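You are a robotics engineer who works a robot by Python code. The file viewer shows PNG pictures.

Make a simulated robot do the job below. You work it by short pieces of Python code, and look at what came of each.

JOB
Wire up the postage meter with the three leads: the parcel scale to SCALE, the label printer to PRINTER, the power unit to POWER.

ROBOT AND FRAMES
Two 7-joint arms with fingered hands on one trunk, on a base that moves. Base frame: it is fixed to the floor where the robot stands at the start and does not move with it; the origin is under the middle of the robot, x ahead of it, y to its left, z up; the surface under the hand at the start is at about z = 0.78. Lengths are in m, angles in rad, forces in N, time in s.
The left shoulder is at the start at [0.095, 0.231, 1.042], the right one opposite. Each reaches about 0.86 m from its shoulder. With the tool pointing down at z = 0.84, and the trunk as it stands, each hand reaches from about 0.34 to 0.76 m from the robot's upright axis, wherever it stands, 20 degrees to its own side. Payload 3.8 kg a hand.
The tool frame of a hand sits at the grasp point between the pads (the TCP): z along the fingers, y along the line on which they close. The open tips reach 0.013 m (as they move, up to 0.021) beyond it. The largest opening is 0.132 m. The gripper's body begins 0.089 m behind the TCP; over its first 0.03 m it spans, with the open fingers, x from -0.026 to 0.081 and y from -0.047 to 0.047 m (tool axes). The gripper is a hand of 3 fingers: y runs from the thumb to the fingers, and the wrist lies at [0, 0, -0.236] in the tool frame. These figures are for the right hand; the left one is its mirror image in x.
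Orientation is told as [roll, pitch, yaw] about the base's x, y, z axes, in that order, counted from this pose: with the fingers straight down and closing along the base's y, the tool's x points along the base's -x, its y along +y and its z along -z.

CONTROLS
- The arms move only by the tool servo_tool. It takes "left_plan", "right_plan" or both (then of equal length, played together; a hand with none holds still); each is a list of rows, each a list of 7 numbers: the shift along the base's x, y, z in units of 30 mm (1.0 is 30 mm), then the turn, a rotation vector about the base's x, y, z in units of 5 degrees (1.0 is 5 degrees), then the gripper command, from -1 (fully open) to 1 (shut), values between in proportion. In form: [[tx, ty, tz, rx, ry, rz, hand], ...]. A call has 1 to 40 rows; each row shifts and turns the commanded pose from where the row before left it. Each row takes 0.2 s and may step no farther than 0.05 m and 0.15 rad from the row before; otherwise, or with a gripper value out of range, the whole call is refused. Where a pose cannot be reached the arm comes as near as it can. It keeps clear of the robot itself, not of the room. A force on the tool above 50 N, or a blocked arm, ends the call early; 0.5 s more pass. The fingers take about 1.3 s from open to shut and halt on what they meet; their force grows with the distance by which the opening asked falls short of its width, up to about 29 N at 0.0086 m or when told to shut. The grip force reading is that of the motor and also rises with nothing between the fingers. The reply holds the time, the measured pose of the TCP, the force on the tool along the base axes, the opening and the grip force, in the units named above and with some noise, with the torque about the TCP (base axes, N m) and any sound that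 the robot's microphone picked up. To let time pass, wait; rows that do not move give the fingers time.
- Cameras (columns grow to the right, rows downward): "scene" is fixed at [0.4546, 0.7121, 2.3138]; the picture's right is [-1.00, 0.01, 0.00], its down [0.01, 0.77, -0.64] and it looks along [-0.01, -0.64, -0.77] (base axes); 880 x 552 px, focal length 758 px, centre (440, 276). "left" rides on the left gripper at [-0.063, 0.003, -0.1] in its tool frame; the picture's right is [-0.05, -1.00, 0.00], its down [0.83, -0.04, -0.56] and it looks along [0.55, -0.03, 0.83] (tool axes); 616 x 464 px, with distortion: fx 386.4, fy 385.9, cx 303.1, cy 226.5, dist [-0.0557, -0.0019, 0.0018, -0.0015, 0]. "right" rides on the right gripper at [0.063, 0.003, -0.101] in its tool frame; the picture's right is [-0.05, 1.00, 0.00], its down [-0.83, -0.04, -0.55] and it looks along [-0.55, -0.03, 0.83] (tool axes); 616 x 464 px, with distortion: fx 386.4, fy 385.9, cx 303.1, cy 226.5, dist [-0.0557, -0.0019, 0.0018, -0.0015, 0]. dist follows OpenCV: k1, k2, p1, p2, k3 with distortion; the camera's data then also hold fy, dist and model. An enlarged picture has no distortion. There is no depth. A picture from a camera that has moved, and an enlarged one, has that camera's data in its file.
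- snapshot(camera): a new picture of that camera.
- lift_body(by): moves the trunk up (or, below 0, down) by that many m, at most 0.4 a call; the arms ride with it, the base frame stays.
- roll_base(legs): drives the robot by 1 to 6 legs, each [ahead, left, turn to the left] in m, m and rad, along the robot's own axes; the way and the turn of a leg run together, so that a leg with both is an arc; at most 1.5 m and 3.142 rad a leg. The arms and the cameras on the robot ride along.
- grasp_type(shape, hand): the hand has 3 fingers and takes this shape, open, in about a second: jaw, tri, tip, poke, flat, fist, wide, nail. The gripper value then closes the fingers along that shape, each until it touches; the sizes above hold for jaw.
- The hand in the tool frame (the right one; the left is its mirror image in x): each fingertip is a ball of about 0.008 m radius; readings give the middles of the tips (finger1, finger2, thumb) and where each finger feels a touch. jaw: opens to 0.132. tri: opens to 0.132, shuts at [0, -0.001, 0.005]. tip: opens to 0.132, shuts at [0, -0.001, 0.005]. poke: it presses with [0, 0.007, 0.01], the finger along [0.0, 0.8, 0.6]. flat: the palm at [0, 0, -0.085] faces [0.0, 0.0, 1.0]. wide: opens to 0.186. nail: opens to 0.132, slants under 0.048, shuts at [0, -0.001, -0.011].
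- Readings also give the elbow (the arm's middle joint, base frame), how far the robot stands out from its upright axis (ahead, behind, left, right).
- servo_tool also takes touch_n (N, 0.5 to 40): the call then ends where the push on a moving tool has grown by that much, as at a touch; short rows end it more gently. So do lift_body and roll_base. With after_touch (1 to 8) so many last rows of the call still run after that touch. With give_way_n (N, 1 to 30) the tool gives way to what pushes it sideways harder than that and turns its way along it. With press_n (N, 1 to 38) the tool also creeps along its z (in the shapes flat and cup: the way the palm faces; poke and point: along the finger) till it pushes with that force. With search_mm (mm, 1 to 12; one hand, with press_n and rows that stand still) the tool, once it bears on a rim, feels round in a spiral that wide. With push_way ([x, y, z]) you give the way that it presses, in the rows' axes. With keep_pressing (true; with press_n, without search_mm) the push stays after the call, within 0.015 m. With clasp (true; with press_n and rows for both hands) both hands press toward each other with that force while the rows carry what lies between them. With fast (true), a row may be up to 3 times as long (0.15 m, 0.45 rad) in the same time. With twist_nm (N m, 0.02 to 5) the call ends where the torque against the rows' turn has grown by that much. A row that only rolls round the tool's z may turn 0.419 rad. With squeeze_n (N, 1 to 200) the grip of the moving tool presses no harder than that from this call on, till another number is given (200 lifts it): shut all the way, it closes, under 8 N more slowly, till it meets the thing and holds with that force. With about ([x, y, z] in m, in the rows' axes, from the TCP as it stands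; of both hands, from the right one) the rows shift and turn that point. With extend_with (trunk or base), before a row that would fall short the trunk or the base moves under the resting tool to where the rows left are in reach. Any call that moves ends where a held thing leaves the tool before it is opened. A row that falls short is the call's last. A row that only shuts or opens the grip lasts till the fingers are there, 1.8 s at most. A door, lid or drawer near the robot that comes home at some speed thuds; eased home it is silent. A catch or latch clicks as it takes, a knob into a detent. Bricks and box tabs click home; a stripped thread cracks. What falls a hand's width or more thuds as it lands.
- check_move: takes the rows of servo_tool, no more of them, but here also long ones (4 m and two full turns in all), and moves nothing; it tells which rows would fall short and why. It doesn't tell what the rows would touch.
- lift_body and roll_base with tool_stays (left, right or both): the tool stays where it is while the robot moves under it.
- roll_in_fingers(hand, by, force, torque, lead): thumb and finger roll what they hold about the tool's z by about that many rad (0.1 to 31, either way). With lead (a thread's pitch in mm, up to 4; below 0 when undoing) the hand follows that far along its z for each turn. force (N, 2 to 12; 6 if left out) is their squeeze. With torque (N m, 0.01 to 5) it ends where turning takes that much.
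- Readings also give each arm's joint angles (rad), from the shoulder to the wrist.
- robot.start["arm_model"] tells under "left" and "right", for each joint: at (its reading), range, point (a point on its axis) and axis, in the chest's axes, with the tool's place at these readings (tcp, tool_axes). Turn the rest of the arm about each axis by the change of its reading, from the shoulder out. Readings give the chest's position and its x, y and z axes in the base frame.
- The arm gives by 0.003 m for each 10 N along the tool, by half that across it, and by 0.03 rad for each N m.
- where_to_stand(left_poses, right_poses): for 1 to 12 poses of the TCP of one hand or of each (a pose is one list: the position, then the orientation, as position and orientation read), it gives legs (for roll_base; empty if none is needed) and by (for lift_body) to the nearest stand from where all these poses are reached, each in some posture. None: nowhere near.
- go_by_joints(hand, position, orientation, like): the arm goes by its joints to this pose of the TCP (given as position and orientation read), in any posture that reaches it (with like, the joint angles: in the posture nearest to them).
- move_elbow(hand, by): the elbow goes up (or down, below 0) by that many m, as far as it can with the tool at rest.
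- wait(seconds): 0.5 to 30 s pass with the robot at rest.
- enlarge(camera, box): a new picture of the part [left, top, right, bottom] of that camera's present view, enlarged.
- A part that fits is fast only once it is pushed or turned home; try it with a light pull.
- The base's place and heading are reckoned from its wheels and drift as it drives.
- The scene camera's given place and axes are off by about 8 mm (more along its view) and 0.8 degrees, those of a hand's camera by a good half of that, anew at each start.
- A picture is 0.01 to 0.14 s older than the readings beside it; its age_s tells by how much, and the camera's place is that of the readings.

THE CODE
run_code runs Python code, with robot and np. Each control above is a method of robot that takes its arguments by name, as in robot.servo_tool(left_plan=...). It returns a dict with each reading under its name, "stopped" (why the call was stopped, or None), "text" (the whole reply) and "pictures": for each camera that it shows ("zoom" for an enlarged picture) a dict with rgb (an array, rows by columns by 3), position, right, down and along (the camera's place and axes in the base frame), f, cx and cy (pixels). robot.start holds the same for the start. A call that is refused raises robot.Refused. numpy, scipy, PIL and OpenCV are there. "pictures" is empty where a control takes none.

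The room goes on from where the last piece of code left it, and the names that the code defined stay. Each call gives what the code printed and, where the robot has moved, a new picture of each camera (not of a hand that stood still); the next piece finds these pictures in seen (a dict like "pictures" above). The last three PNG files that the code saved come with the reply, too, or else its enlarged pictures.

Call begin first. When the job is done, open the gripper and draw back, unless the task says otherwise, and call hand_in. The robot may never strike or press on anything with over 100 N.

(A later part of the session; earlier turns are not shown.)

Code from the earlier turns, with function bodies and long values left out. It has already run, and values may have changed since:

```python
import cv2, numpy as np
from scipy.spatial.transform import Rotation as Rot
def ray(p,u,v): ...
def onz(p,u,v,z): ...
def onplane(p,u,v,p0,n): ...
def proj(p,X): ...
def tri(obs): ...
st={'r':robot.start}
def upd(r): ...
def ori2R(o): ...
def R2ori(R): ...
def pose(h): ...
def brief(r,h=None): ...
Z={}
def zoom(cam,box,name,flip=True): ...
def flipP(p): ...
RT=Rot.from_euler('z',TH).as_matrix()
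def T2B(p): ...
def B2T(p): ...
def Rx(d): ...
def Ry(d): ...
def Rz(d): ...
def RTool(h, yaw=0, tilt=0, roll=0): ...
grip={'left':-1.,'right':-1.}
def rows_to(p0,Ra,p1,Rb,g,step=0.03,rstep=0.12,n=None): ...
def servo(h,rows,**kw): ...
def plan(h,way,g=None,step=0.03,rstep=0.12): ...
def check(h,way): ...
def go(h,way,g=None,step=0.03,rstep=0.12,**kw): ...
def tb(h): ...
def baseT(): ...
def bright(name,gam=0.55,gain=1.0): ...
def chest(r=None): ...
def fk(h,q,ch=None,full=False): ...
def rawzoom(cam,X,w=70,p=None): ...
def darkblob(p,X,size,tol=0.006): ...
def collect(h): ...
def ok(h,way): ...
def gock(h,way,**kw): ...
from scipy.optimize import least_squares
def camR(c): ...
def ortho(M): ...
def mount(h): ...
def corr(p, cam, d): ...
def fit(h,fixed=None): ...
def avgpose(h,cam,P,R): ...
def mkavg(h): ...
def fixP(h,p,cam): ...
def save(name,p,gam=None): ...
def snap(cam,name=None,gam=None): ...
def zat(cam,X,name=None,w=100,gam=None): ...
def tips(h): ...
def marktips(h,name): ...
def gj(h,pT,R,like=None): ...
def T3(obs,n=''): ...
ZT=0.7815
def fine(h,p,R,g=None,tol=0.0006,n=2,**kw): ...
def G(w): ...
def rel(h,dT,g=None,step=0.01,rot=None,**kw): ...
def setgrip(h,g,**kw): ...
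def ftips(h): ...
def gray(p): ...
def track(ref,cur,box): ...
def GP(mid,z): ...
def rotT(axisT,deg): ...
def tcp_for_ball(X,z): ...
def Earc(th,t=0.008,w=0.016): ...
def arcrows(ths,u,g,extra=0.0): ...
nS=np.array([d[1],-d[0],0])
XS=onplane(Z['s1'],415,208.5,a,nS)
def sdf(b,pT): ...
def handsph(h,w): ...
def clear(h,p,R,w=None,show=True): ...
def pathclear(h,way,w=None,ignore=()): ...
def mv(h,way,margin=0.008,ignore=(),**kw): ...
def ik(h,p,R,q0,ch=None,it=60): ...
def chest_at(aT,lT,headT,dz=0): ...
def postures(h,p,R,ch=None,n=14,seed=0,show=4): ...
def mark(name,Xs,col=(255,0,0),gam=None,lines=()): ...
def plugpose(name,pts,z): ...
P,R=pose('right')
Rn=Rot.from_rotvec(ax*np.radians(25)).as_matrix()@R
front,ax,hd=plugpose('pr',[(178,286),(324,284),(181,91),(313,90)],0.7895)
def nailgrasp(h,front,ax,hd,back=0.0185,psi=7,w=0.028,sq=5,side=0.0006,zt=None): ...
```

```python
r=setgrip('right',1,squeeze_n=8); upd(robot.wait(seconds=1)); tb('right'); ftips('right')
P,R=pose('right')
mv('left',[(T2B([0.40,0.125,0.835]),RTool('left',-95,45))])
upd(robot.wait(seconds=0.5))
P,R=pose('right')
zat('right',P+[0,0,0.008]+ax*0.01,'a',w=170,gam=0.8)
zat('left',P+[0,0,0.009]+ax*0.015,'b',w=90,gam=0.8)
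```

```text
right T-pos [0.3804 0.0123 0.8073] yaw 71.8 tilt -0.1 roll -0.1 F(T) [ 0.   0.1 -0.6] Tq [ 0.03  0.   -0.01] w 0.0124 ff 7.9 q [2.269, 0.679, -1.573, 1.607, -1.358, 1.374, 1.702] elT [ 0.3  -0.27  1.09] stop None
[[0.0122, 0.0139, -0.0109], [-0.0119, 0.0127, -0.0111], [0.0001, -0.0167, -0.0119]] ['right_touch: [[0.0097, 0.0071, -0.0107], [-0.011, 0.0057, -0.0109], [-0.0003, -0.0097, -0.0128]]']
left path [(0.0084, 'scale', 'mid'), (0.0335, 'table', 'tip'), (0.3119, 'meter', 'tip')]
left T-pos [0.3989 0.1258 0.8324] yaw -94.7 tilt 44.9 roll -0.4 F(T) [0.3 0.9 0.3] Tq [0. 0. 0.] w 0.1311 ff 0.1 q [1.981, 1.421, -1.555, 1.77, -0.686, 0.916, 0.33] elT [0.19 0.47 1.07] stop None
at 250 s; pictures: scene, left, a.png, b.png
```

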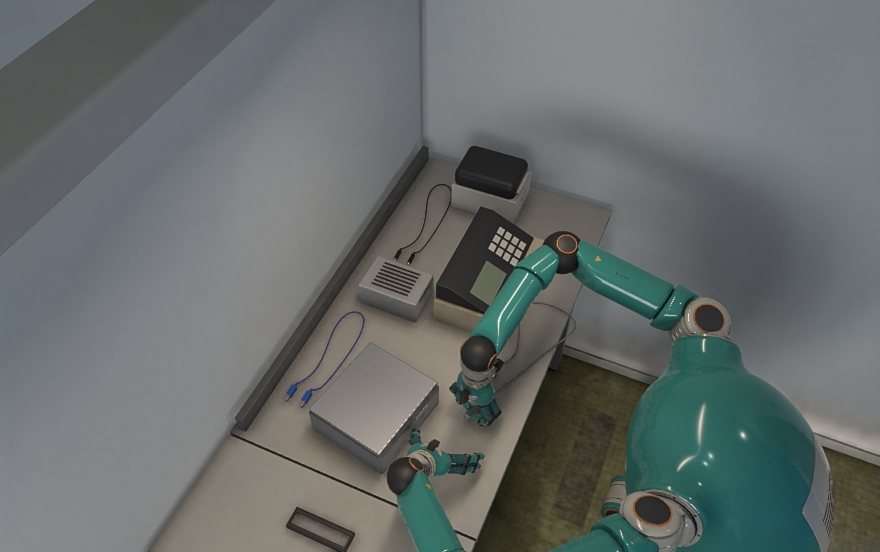

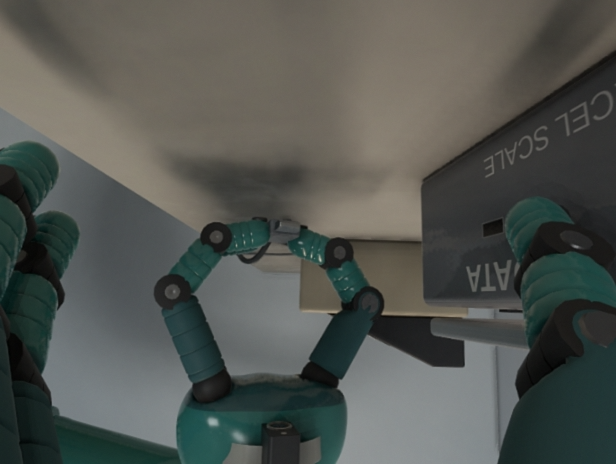

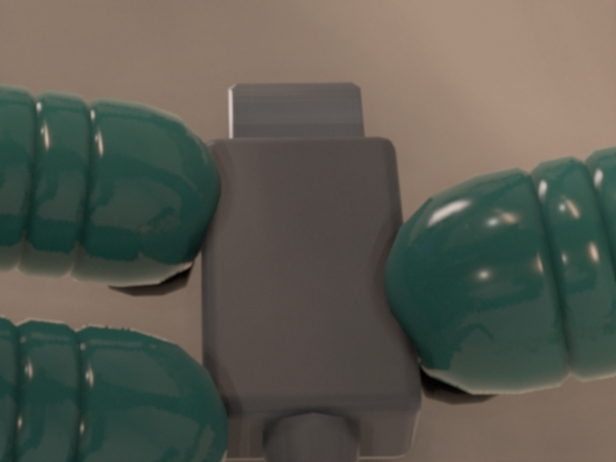

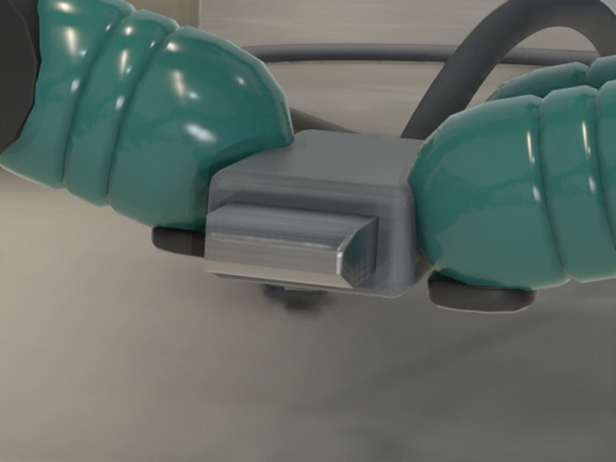

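```python
def fitplug(obs,p0,R0_,sig=0.001):
    # obs: {name:[(model xyz mm,(u,v)),...]}; first view is the reference
    names=list(obs)
    def res(x):
        R=Rot.from_rotvec(x[3:6]).as_matrix()@R0_; out=[]
        for i,n in enumerate(names):
            off=x[6+3*(i-1):9+3*(i-1)] if i else np.zeros(3); z=Z[n]
            for m,uv in obs[n]:
                X=p0+x[:3]+R@np.array(m)/1000+off
                out+=list((proj(z,X)-uv)*np.linalg.norm(X-z['position'])/z['f']/0.0002)
        return np.r_[out,x[6:]/sig]
    s=least_squares(res,np.zeros(6+3*(len(names)-1)),x_scale=0.001); x=s.x
    R=Rot.from_rotvec(x[3:6]).as_matrix()@R0_; p=p0+x[:3]
    e=Rot.from_matrix(RT.T@R).as_euler('xyz',degrees=True)
    print('plug T',B2T(p),'roll %.1f pitch(down+) %.1f hd %.1f'%tuple(e),'rms mm %.2f'%(0.2*np.sqrt(np.mean(s.fun**2))),'off',(x[6:]*1000).round(1))
    return p,R
def boxedges(x0,x1,hy,hz):
    c=[np.array([x,y,z])/1000 for x in (x0,x1) for y in (-hy,hy) for z in (-hz,hz)]
    return [(c[i],c[j]) for i in range(8) for j in range(i) if bin(i^j).count('1')==1]
USB=boxedges(-28,0,8,4)+boxedges(0,8,6,2.25)
def drawplug(name,p,R,E,gam=0.8,X=()): mark(name,X,gam=gam,lines=[(p+R@a,p+R@b) for a,b in E])
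obs={'a':[((0,8,4),(207,139)),((0,-8,4),(394,138)),((-28,-8,4),(422,410)),((8,6,2.25),(229,88)),((8,-6,2.25),(361,87)),((-28,-8,-4),(412,458))],
     'b':[((0,-8,4),(209,176)),((0,8,4),(415,190)),((0,8,-4),(413,297)),((0,-6,2.25),(222,204)),((0,6,2.25),(378,217)),((0,6,-2.25),(375,276)),((-28,-8,4),(298,129)),((8,6,2.25),(356,230))]}
pp,Rp=fitplug(obs,P+ax*0.018+[0,0,0.009],RT@Rz(68))
drawplug('a',pp,Rp,USB); drawplug('b',pp,Rp,USB)
HP=(R.T@(pp-P),R.T@Rp); print(HP)
```

```text
plug T [0.3875 0.0297 0.8135] roll 0.6 pitch(down+) 0.3 hd 70.0 rms mm 0.30 off [0.5 1.  3.4]
(array([-0.0187, -0.0013, -0.0061]), array([[-0.9996, -0.0288, -0.0044],
       [-0.0287,  0.9995, -0.0128],
       [ 0.0048, -0.0127, -0.9999]]))
at 250 s; pictures: a.png, b.png
```

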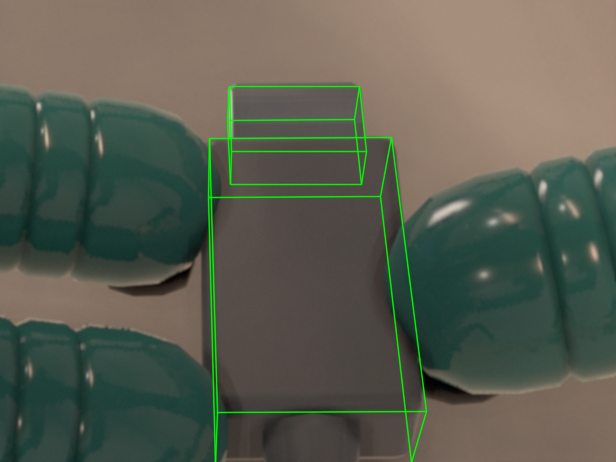

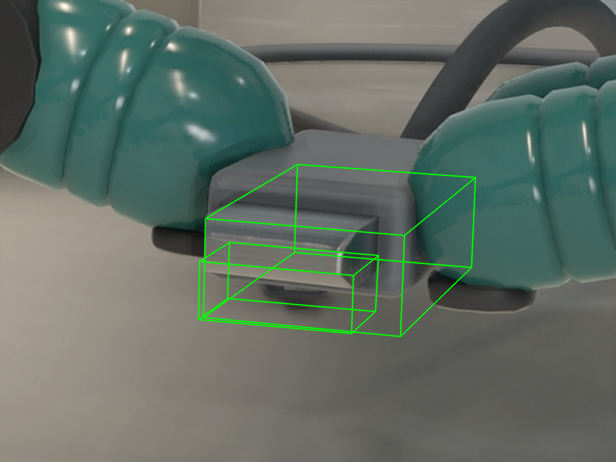

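```python
sc=np.array([1,16.5/16,8.4/8])
obs2={n:[((np.array(m)*sc if abs(m[1])==8 else m),uv) for m,uv in o] for n,o in obs.items()}
pp,Rp=fitplug(obs2,P+ax*0.018+[0,0,0.009],RT@Rz(68),sig=0.00005)
USB=boxedges(-28,0,8.25,4.2)+boxedges(0,8,6,2.25)
HP=(R.T@(pp-P),R.T@Rp); print(HP)
def hand_for(pplug,Rplug):
    Rh=Rplug@HP[1].T; return pplug-Rh@HP[0],Rh
def plug_now(h='right'):
    P,R=pose(h); return P+R@HP[0],R@HP[1]
RS=RT@Rz(-11.84)
mv('left',[(T2B([0.38,0.22,0.85]),RTool('left',-85,45)),(T2B([0.405,0.215,0.835]),RTool('left',-72,48))])
mv('right',[(T2B([0.39,0.03,0.82]),RTool('right',40,0)),hand_for(XS-nS*0.035,RS)],step=0.012,rstep=0.08,margin=0.005)
upd(robot.wait(seconds=0.5)); ftips('right')
zat('right',XS-nS*0.02,'a',w=240,gam=0.7); zat('left',XS-nS*0.02,'b',w=110,gam=0.7)
pp,Rp=plug_now()
for n in 'ab': drawplug(n,pp,Rp,USB,0.7,[XS])
```

```text
plug T [0.3868 0.0279 0.816 ] roll 1.0 pitch(down+) 1.1 hd 69.3 rms mm 0.44 off [ 0.1 -0.1  0.1]
(array([-0.0168, -0.0012, -0.0086]), array([[-0.999 , -0.0419, -0.0168],
       [-0.0415,  0.9989, -0.021 ],
       [ 0.0176, -0.0203, -0.9996]]))
left path [(0.0099, 'scale', 'mid'), (0.0312, 'table', 'tip'), (0.3131, 'meter', 'tip')]
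left T-pos [0.4044 0.2138 0.8362] yaw -72.3 tilt 48.1 roll 0.2 F(T) [ 0.8 -1.   0.8] Tq [0.02 0.01 0.02] w 0.1311 ff 0.1 q [1.873, 1.723, -1.546, 1.929, -0.665, 0.681, 0.438] elT [0.1  0.52 1.09] stop None
right path [(0.0127, 'table', 'tip'), (0.0297, 'scale', 'prox'), (0.1415, 'meter', 'cam')]
right T-pos [0.4314 0.0853 0.8124] yaw -9.9 tilt 0.7 roll -1.3 F(T) [ 0.2 -0.5  0.3] Tq [-0.01 -0.04 -0.04] w 0.0123 ff 7.9 q [2.337, 0.379, -1.646, 1.11, -1.246, 1.408, 2.92] elT [ 0.29 -0.17  1.09] stop None
[[0.0122, 0.0139, -0.0109], [-0.0119, 0.0127, -0.0111], [0.0001, -0.0167, -0.0119]] ['right_touch: [[0.0099, 0.0069, -0.0116], [-0.0106, 0.0064, -0.0111], [0.0001, -0.01, -0.012]]']
at 257 s; pictures: scene, right, left, a.png, b.png
```

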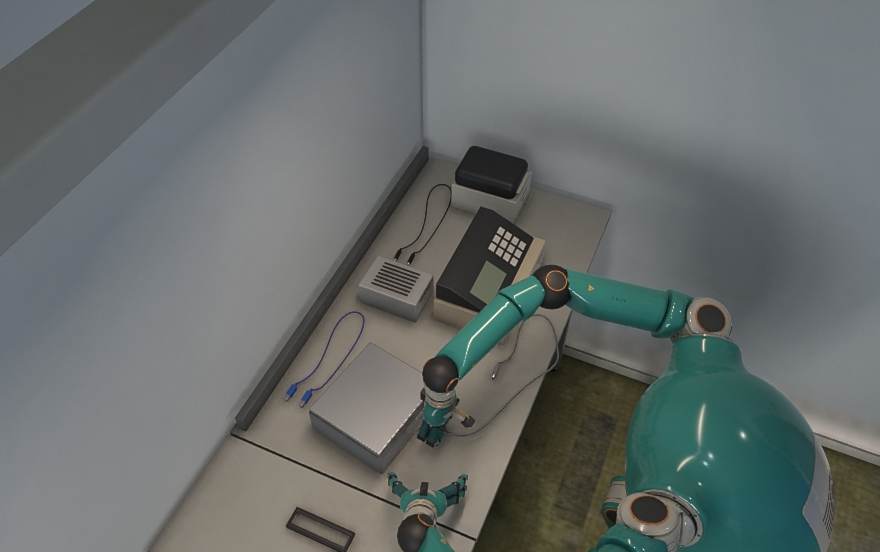

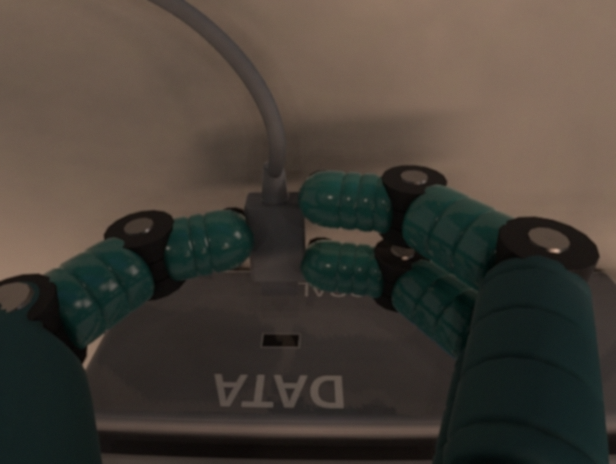

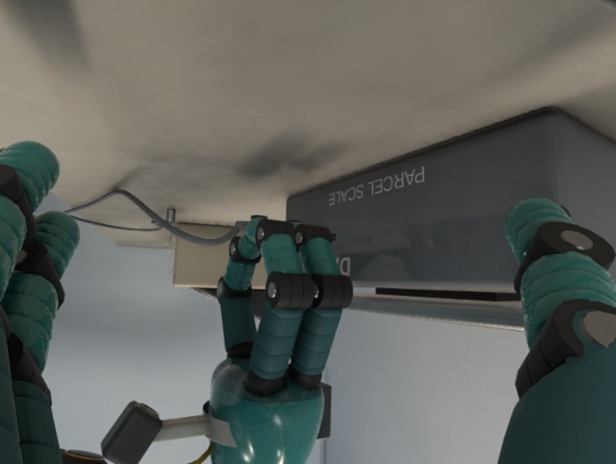

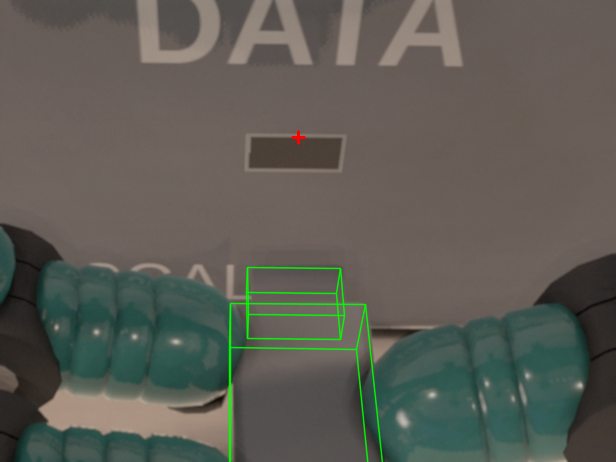

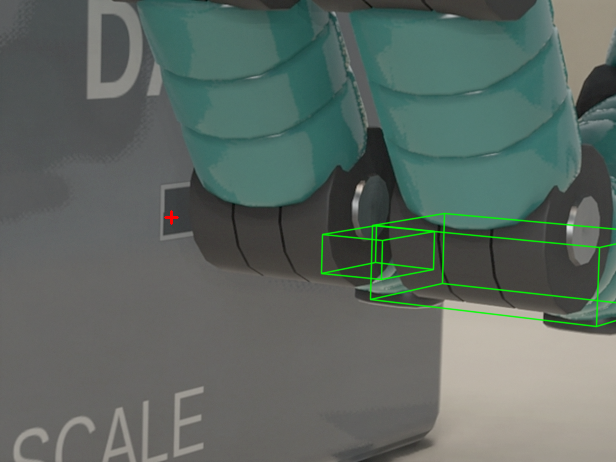

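```python
obsS=[(Z['a'],295.5,153)]
def sockview(h,X,size,name=None,w=80):
    z=zat(h,X,name,w=w); c=darkblob(z,X,size,tol=0.007)
    return (z,c[0],c[1]) if c is not None else None
for d in [(-0.03,0,0.0),(0,0,0.03),(0.03,0,0.0),(0,0,-0.03)]:
    rel('right',d); upd(robot.wait(seconds=0.5)); o=sockview('right',XS,70e-6,'c')
    print(o and o[1:]); 
    if o: obsS.append(o)
X1=T3(obsS,'right only')
X2=T3(obsS+[(Z['s1'],415,208.5),(Z['s2'],320,218)],'all')
X3=T3([(Z['s1'],415,208.5),(Z['s2'],320,218),(Z['b'],181,211)],'left only')
print(B2T(XS))
```

```text
(np.float64(290.438508563783), np.float64(265.41854981187026))
(np.float64(302.6453786583526), np.float64(240.80037323857096))
None
(np.float64(299.6206694413506), np.float64(256.0472152203789))
right only [483.3  72.3 819.3] [0.89 0.66 0.78 0.37]
all [477.   73.8 824.6] [1.04 1.41 0.83 0.21 0.67 1.29]
left only [480.4  72.3 823.2] [0.36 0.42 0.13]
[0.4817 0.0724 0.8223]
at 262 s; pictures: scene, c.png
```

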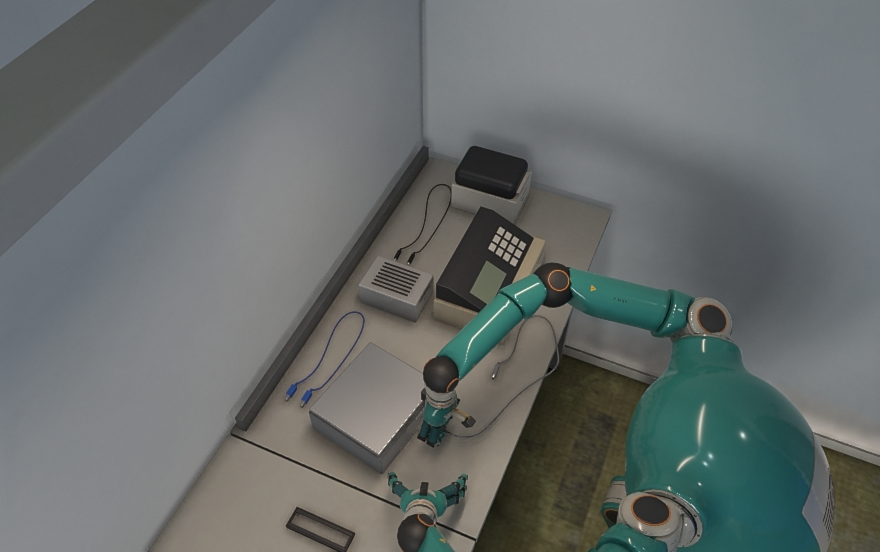

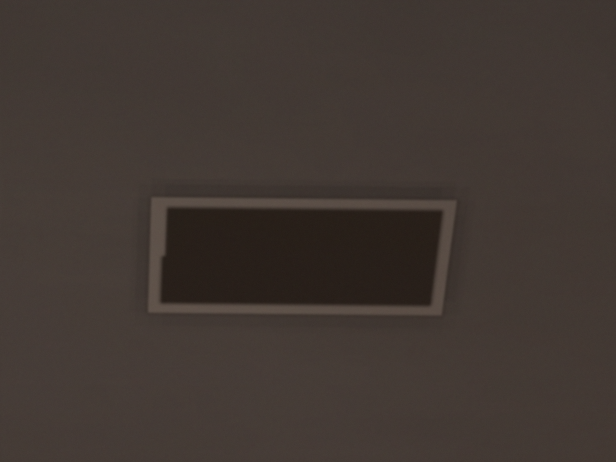

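```python
XS=np.mean([onz(o[0],o[1],o[2],0.8228) for o in obsS],0); print(B2T(XS))
def adv(h,d,dist,step=0.001,**kw):
    n=int(np.ceil(abs(dist)/step)); rows=[list(d*dist/n/0.03)+[0,0,0,grip[h]]]*n
    return servo(h,rows,**kw)
def relsock(X,n,L=0.010,h='right'):
    pp,Rp=plug_now(h); t=pp+Rp[:,0]*L-X; lf=np.array([-n[1],n[0],0])
    r=st['r']; F=np.array(r.get(h+'_mean force',r[h+'_ft_force']))
    print('nose rel socket mm: in %.1f left %.1f up %.1f'%(t@n*1000,t@lf*1000,t[2]*1000),'| F in %.1f left %.1f up %.1f'%(F@n,F@lf,F[2]),'|',r['stopped'],[l for l in r['text'].split('\n') if any(k in l for k in ['sound','heard','click'])])
go('right',[hand_for(XS-nS*0.015,RS)],step=0.005); upd(robot.wait(seconds=0.5)); relsock(XS,nS); tb('right')
zat('right',XS-nS*0.008,'a',w=150,gam=0.6); drawplug('a',*plug_now(),USB,0.6,[XS])
```

```text
[0.4788 0.0736 0.8228]
nose rel socket mm: in -5.7 left 0.8 up 1.2 | F in -0.1 left 0.3 up 0.1 | None []
right T-pos [0.4474 0.0815 0.8151] yaw -9.5 tilt 1.0 roll -0.9 F(T) [-0.5 -0.1 -1.4] Tq [ 0.   -0.03 -0.02] w 0.0123 ff 7.8 q [2.372, 0.368, -1.726, 1.052, -1.171, 1.37, 2.852] elT [ 0.29 -0.16  1.1 ] stop None
at 264 s; pictures: scene, right, a.png
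```

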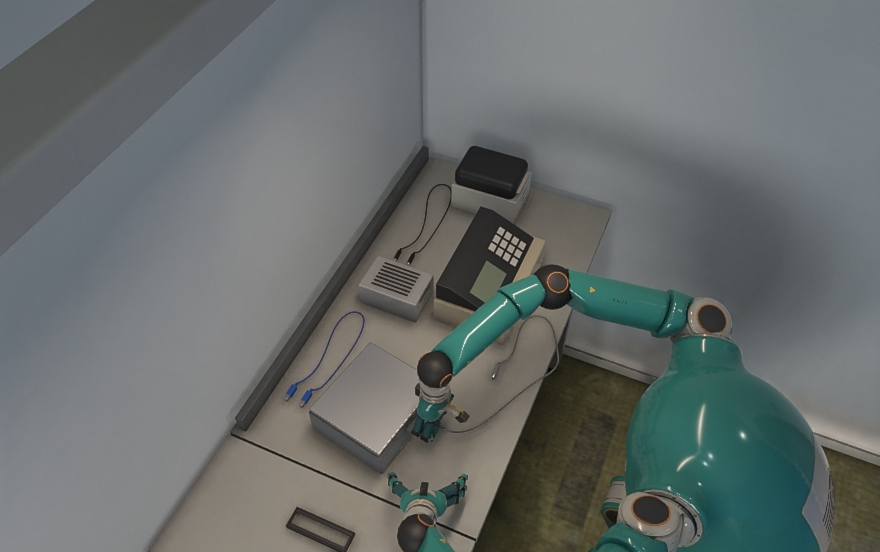

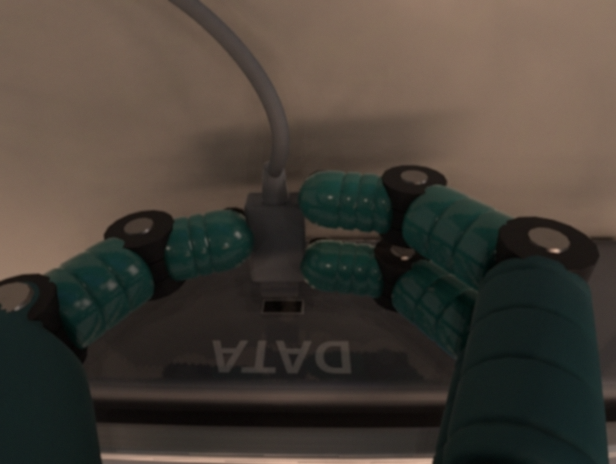

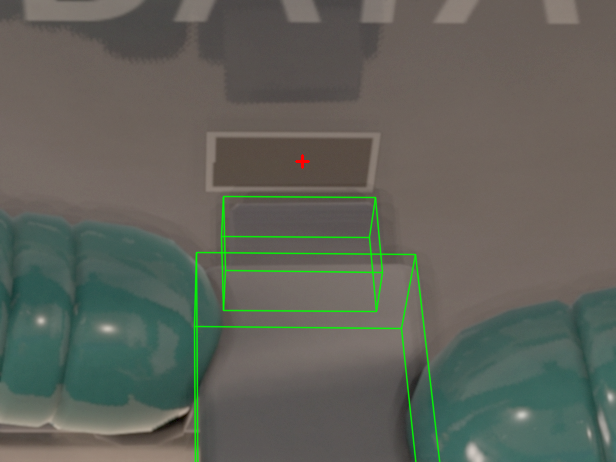

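```python
r=adv('right',nS,0.011,step=0.0005,touch_n=2); upd(robot.wait(seconds=0.5)); print(r['stopped']); relsock(XS,nS); ftips('right')
zat('right',XS-nS*0.004,'a',w=150,gam=0.6); zat('left',XS-nS*0.01,'b',w=110,gam=0.7)
```

```text
stopped in row 20 (right hand): the force on the tool changed by as much as was asked; the commanded pose now lies on the row's line, as far along as the tool got
nose rel socket mm: in 2.0 left 0.3 up 0.6 | F in -1.1 left 0.1 up -0.6 | None []
[[0.0122, 0.0139, -0.0109], [-0.0122, 0.0124, -0.0117], [0.0001, -0.017, -0.0107]] ['right_touch: [[0.0101, 0.0072, -0.0106], [-0.0103, 0.0059, -0.0095], [-0.0004, -0.0107, -0.0107]]']
at 269 s; pictures: scene, right, a.png, b.png
```

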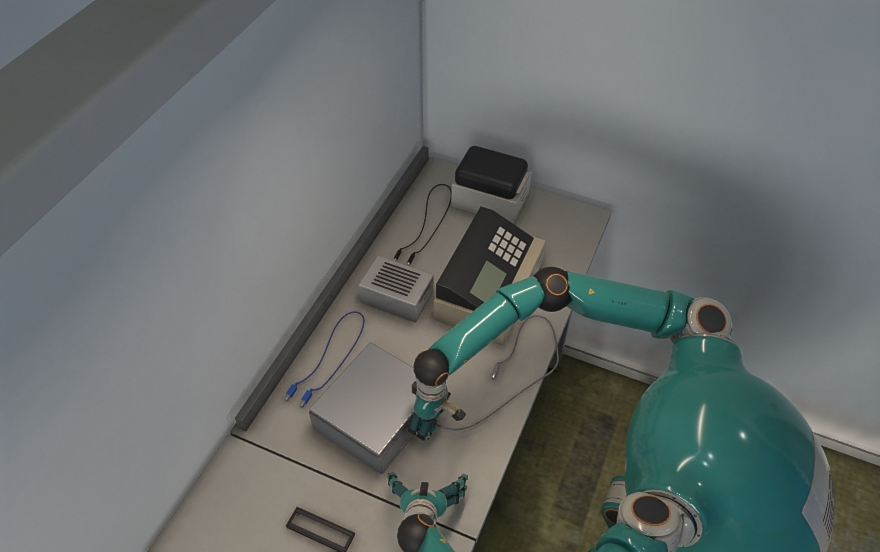

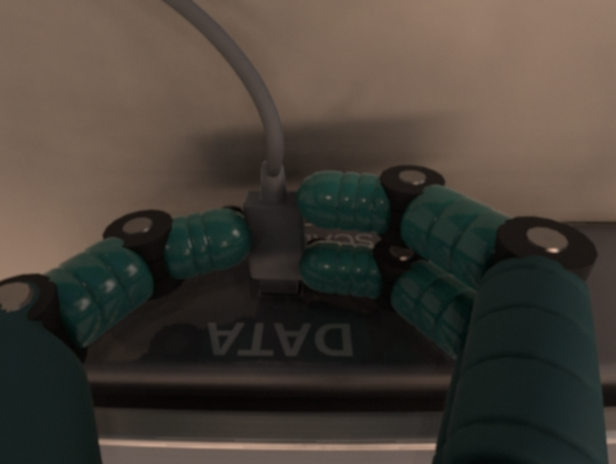

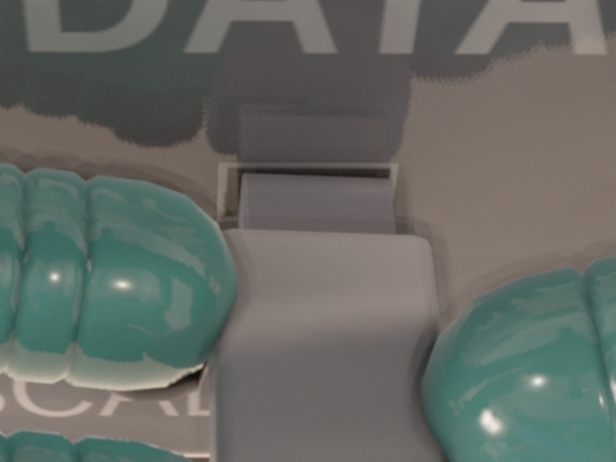

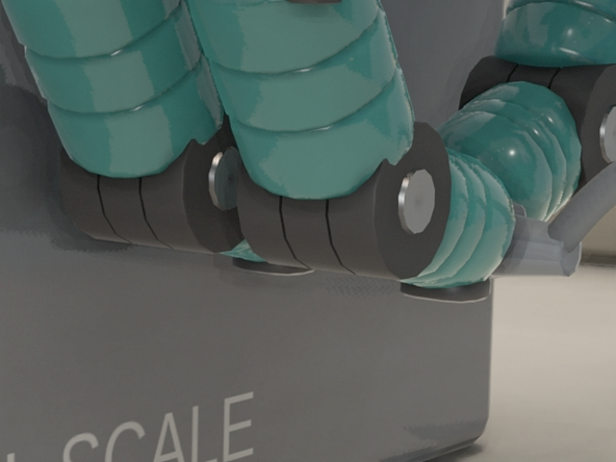

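```python
lfS=np.array([-nS[1],nS[0],0]); UP=np.array([0,0,1.])
def nudge(h,v,n=1,**kw): return servo(h,[list(np.array(v)/n/0.03)+[0,0,0,grip[h]]]*n,**kw)
def W(t=0.5): return upd(robot.wait(seconds=t))
nudge('right',lfS*0.0006-UP*0.0005); W(); relsock(XS,nS)
r=adv('right',nS,0.004,step=0.0005,touch_n=3); print(r['stopped']); W(); relsock(XS,nS); ftips('right')
zat('right',XS-nS*0.004,'a',w=150,gam=0.6)
```

```text
nose rel socket mm: in 2.0 left 0.3 up 0.5 | F in -0.5 left -0.2 up -0.6 | None []
stopped in row 6 (right hand): the force on the tool changed by as much as was asked; the commanded pose now lies on the row's line, as far along as the tool got
nose rel socket mm: in 2.8 left 0.2 up -0.2 | F in -1.6 left -0.5 up 0.0 | None []
[[0.0122, 0.0139, -0.0109], [-0.0122, 0.0124, -0.0117], [-0.0002, -0.0168, -0.0117]] ['right_touch: [[0.0103, 0.0066, -0.0107], [-0.0108, 0.0057, -0.0114], [-0.0009, -0.0097, -0.0119]]']
at 272 s; pictures: scene, a.png
```

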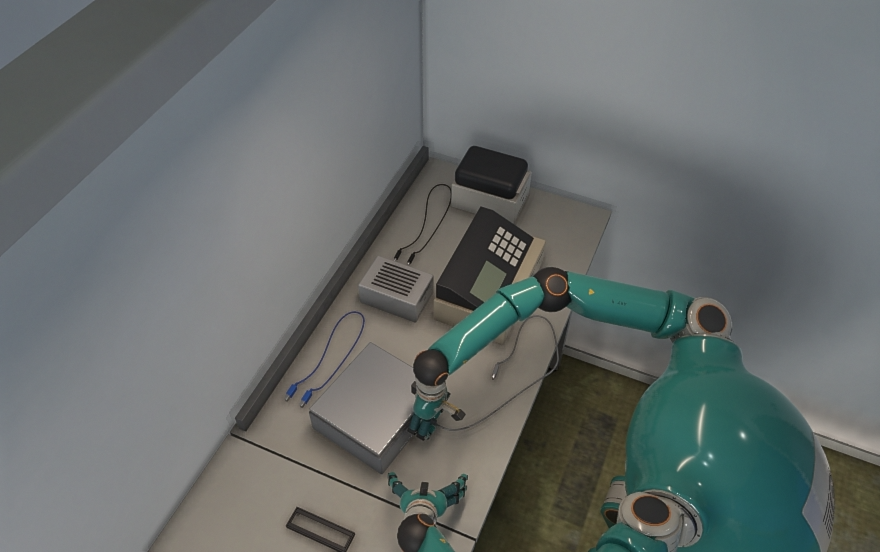

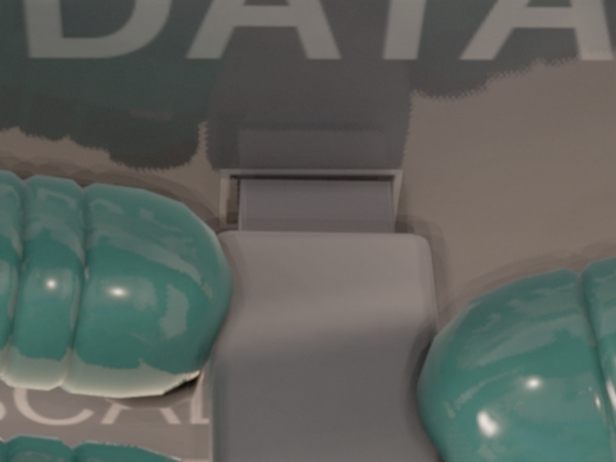

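```python
def press(h,n,F,rows=5,**kw):
    r=servo(h,[[0,0,0,0,0,0,grip[h]]]*rows,press_n=F,push_way=[float(x) for x in n],**kw); 
    print([l for l in r['text'].split('\n') if not l.startswith(('left_','right_','clock','trunk','robot x','stands','chest','left joints','right joints'))]); return r
press('right',nS,3.5); relsock(XS,nS)
press('right',nS,5); relsock(XS,nS); ftips('right')
zat('right',XS-nS*0.004,'a',w=150,gam=0.6)
```

```text
[]
nose rel socket mm: in 3.1 left 0.1 up 0.0 | F in -3.0 left 0.1 up 0.6 | None []
[]
nose rel socket mm: in 4.2 left 1.3 up 0.5 | F in -4.5 left -0.6 up 0.8 | None []
[[0.0122, 0.0139, -0.0109], [-0.0122, 0.0124, -0.0117], [-0.0002, -0.0168, -0.0117]] ['right_touch: [[0.0109, 0.0069, -0.0113], [-0.0104, 0.0068, -0.0108], [0.0004, -0.0096, -0.0125]]']
at 275 s; pictures: scene, a.png
```

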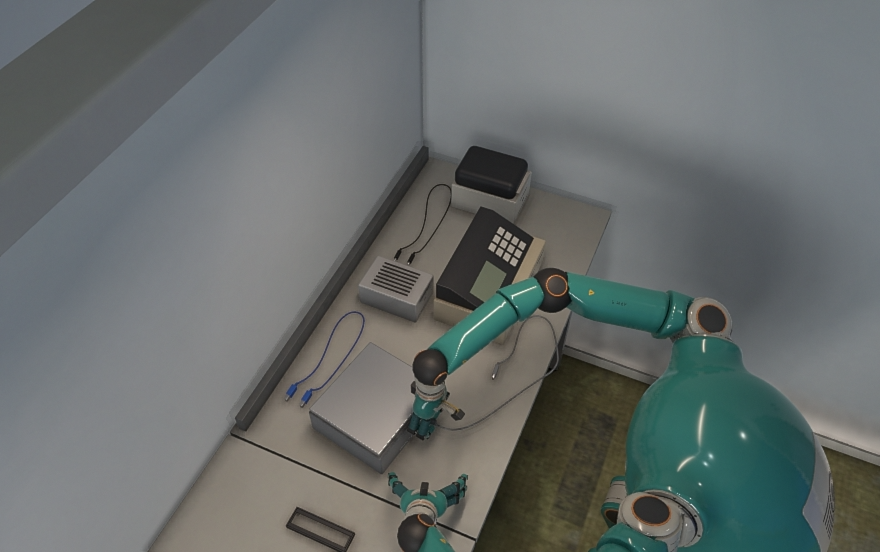

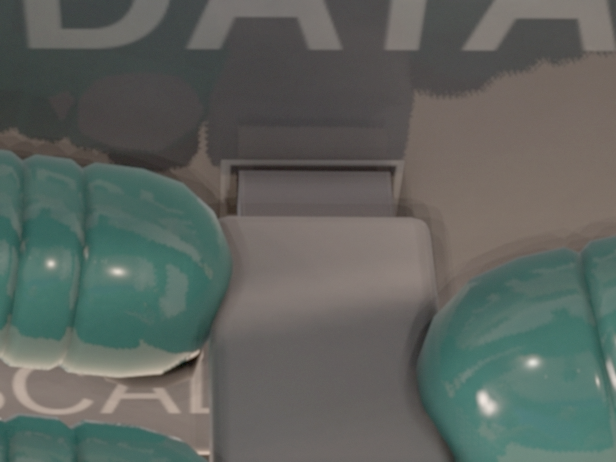

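```python
def meanFT(h,n=4):
    F=[];T=[]
    for i in range(n):
        r=W(0.5); F.append(r[h+'_mean force']); T.append(r[h+'_wrist_torque'])
    R=pose(h)[1]; print('F tool',(R.T@np.mean(F,0)).round(2),'T tool',(R.T@np.mean(T,0)).round(3))
meanFT('right')
zat('left',XS-nS*0.01+lfS*0.04+UP*0.025,'b',w=220,gam=0.7)
zat('scene',XS+UP*0.03,'c',w=110,gam=0.7)
```

```text
F tool [ 4.04 -0.03 -0.65] T tool [-0.019 -0.05   0.014]
at 277 s; pictures: scene, b.png, c.png
```

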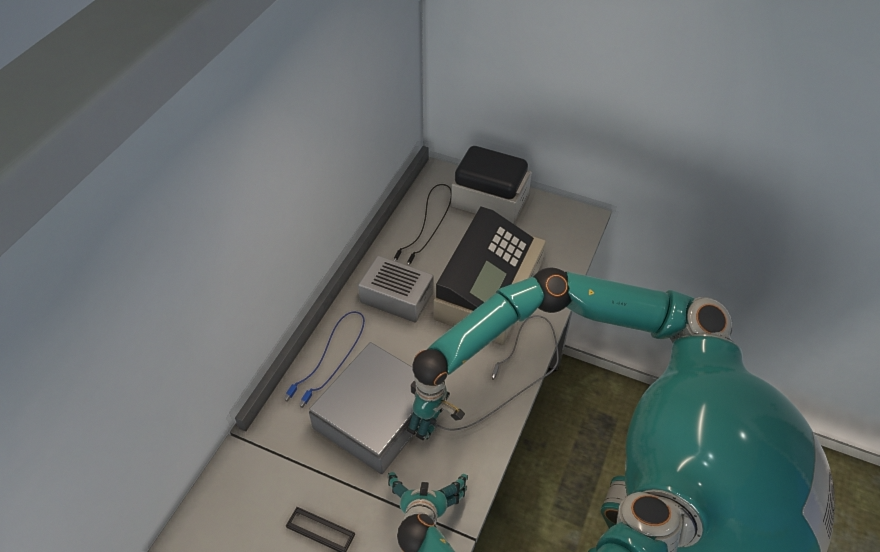

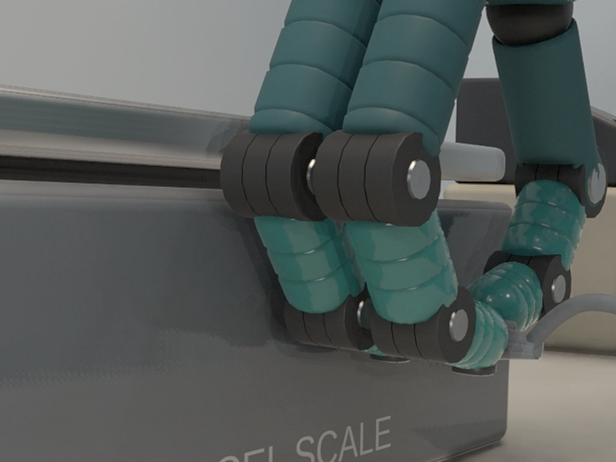

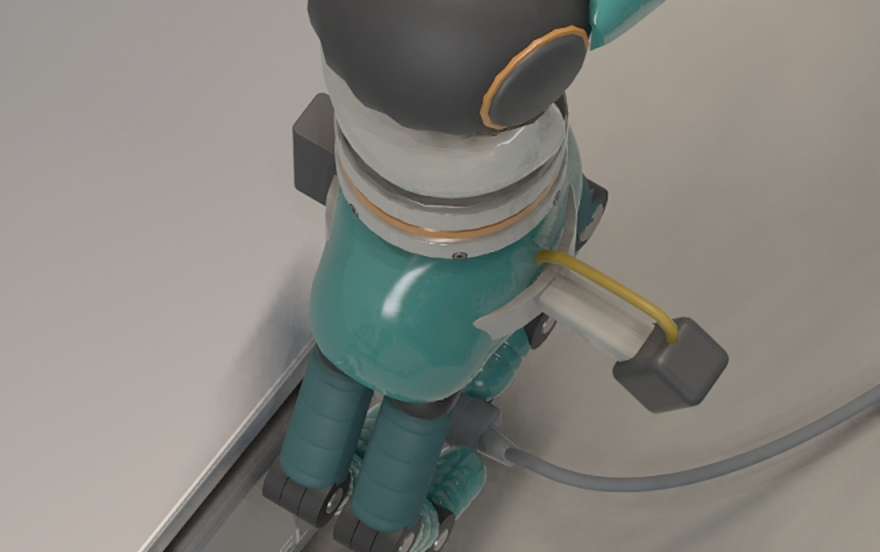

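```python
refL=snap('left')
for F in [6.5,8]:
    press('right',nS,F); relsock(XS,nS); 
    print('scale shift px',track(refL,snap('left'),(30,320,200,380)).round(2))
meanFT('right',2); ftips('right')
zat('right',XS-nS*0.004,'a',w=150,gam=0.6)
```

```text
[]
nose rel socket mm: in 6.4 left 1.1 up 0.8 | F in -5.6 left -0.3 up 0.4 | None []
scale shift px [0.24 0.14]
[]
nose rel socket mm: in 9.1 left 0.9 up 0.3 | F in -5.5 left -0.7 up 0.5 | None []
scale shift px [0.04 0.01]
F tool [ 4.8  -0.74 -0.5 ] T tool [-0.024 -0.08   0.022]
[[0.0122, 0.0139, -0.0109], [-0.0121, 0.0122, -0.0109], [-0.0004, -0.0161, -0.0118]] ['right_touch: [[0.0111, 0.0069, -0.0106], [-0.0112, 0.0053, -0.0112], [0.0001, -0.0101, -0.012]]']
at 280 s; pictures: scene, right, a.png
```

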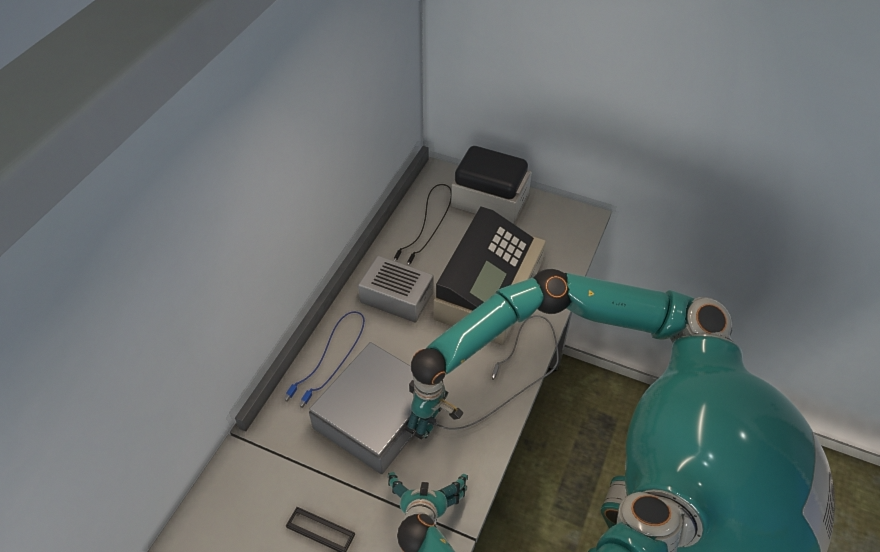

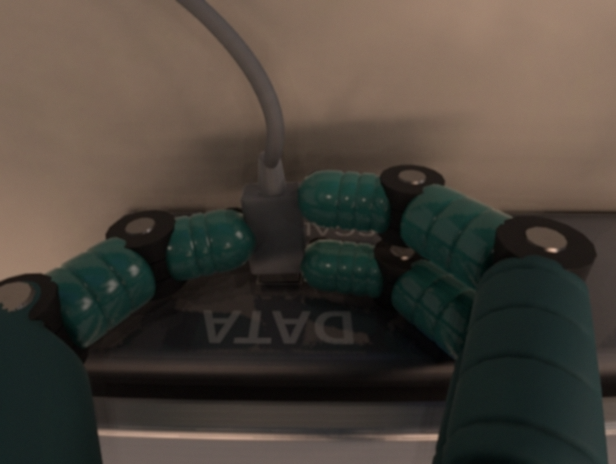

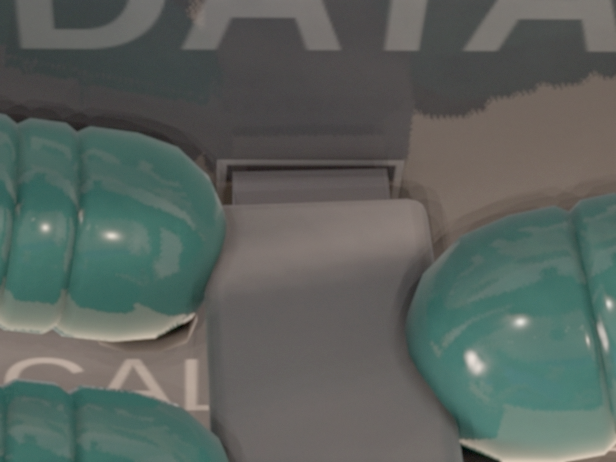

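```python
adv('right',nS,-0.001,step=0.0005); W(); relsock(XS,nS)
setgrip('right',G(0.02)); setgrip('right',G(0.03))
adv('right',nS,-0.008,step=0.002); W()
zat('right',XS-nS*0.02,'a',w=220,gam=0.6); zat('left',XS-nS*0.02,'b',w=110,gam=0.7)
for n in 'ab': drawplug(n,XS-nS*0.005,RS,USB,0.6,[XS])
```

```text
nose rel socket mm: in 8.9 left 0.6 up 0.4 | F in -3.6 left -0.7 up 0.2 | None []
at 285 s; pictures: scene, right, a.png, b.png
```

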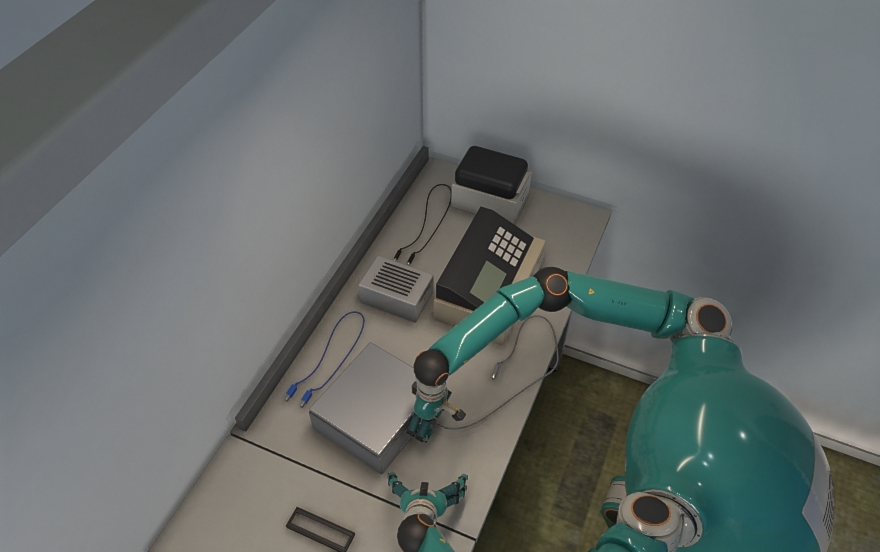

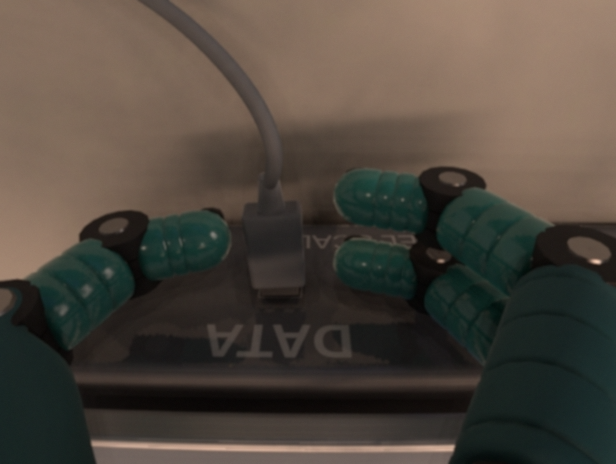

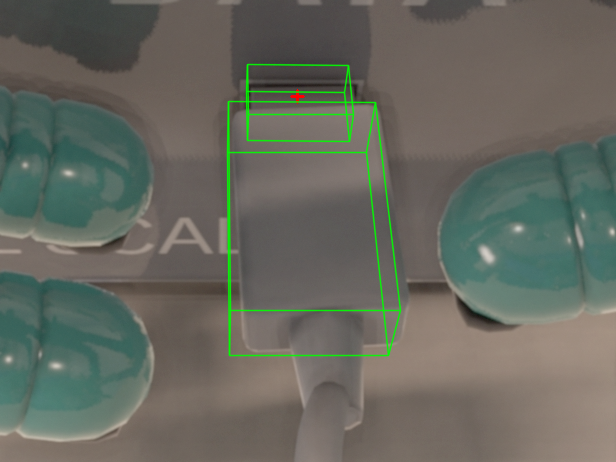

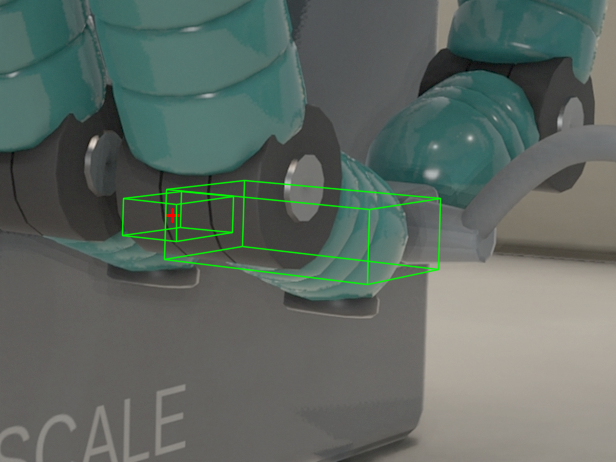

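```python
pg=XS-nS*0.027-lfS*0.0003; pg[2]=0.8124
go('right',[(pg,RTool('right',-11.84+7,0))],step=0.003); W(); tb('right')
setgrip('right',1,squeeze_n=7); W(); ftips('right'); meanFT('right',2)
zat('right',XS-nS*0.02,'a',w=220,gam=0.6)
setgrip('right',1,squeeze_n=18); W(); ftips('right'); meanFT('right',2); tb('right')
zat('right',XS-nS*0.02,'b',w=220,gam=0.6)
```

```text
right T-pos [0.4526 0.0791 0.8128] yaw -4.6 tilt -0.1 roll -0.1 F(T) [0.2 0.2 0.9] Tq [ 0.    0.   -0.01] w 0.0299 ff 0.1 q [2.349, 0.363, -1.707, 1.004, -1.168, 1.386, 2.723] elT [ 0.29 -0.17  1.1 ] stop None
[[0.0118, 0.0103, -0.0101], [-0.0116, 0.0118, -0.0113], [-0.0002, -0.0178, -0.0119]] ['right_touch: [[0.01, 0.0047, -0.0089], [-0.0112, 0.006, -0.0117], [-0.0006, -0.0105, -0.0114]]']
F tool [ 0.38 -0.21 -0.07] T tool [-0.02   0.005 -0.015]
[[0.0116, 0.0086, -0.0105], [-0.012, 0.012, -0.0099], [0.0, -0.016, -0.0124]] ['right_touch: [[0.0112, 0.0047, -0.0086], [-0.0117, 0.0063, -0.0105], [-0.0011, -0.0102, -0.0111]]']
F tool [ 0.9  -0.56 -0.18] T tool [-0.021 -0.017  0.03 ]
right T-pos [0.4538 0.0793 0.8142] yaw -4.6 tilt -0.1 roll -0.1 F(T) [-0.3 -0.3 -0.1] Tq [ 0.01 -0.05 -0.03] w 0.0066 ff 17.9 q [2.349, 0.365, -1.705, 1.007, -1.168, 1.384, 2.726] elT [ 0.29 -0.17  1.1 ] stop None
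at 292 s; pictures: scene, right, a.png, b.png
```

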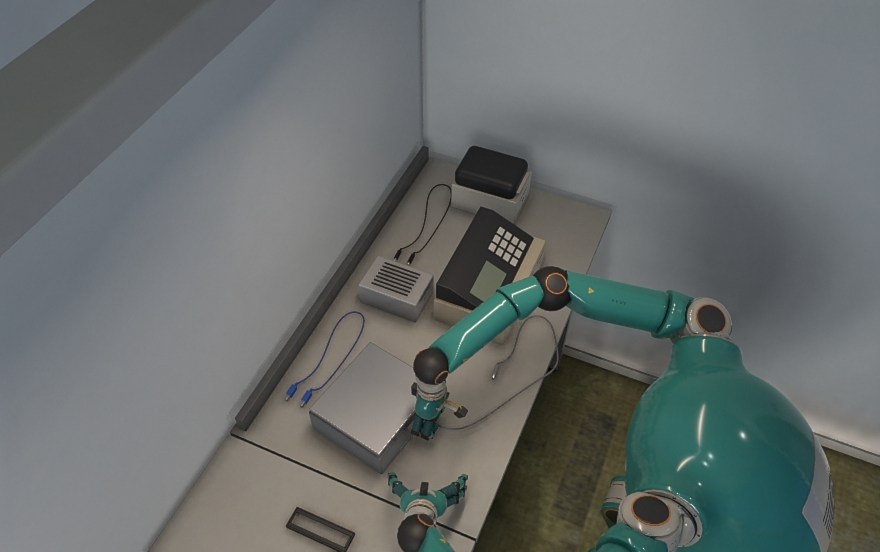

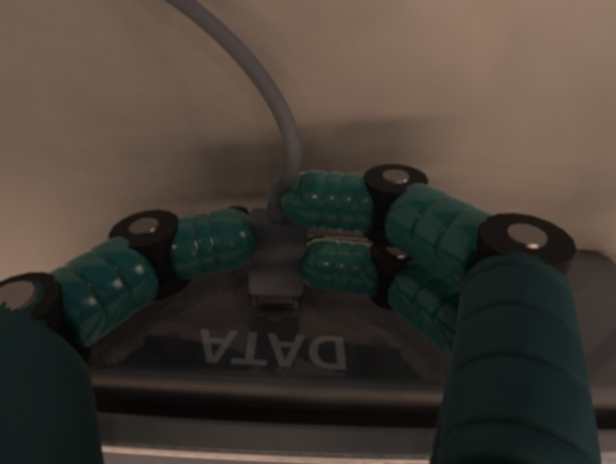

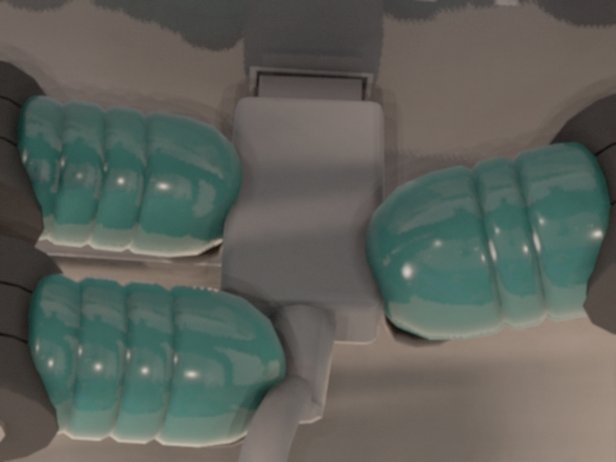

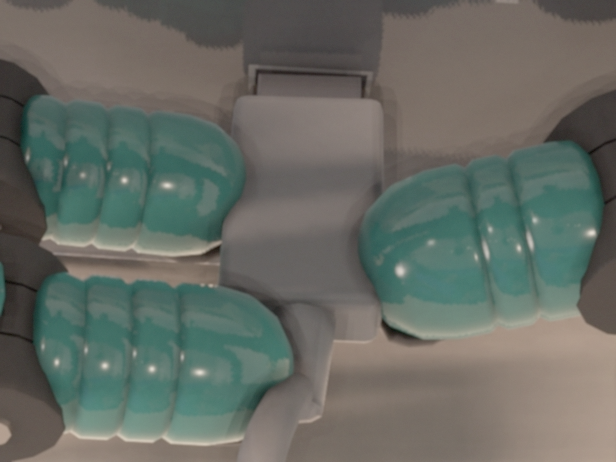

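```python
def rehold(h,pplug,Rplug):
    global HP
    P,R=pose(h); HP=(R.T@(pplug-P),R.T@Rplug)
rehold('right',XS-nS*0.005,RS)
for F in [7,9,9]:
    press('right',nS,F); relsock(XS,nS); 
    s=track(refL,snap('left'),(30,320,200,380)); print('scale shift px',s.round(2))
    if np.abs(s).max()>2: break
meanFT('right',2); ftips('right')
zat('right',XS-nS*0.004,'a',w=150,gam=0.6)
```

```text
[]
nose rel socket mm: in 5.5 left 0.4 up -0.2 | F in -5.5 left -1.6 up 0.3 | None []
scale shift px [0.5  0.07]
[]
nose rel socket mm: in 4.2 left 1.0 up -0.5 | F in -8.6 left -2.2 up 0.3 | None []
scale shift px [0.69 0.15]
[]
nose rel socket mm: in 4.2 left 0.9 up -0.6 | F in -9.0 left -2.2 up 0.4 | None []
scale shift px [0.42 0.29]
F tool [ 8.56 -0.35 -0.22] T tool [-0.032 -0.068  0.05 ]
[[0.0116, 0.0086, -0.0105], [-0.0124, 0.0106, -0.01], [0.0, -0.016, -0.0124]] ['right_touch: [[0.01, 0.0044, -0.0087], [-0.0109, 0.0055, -0.0107], [-0.0008, -0.0108, -0.0114]]']
at 297 s; pictures: scene, a.png
```

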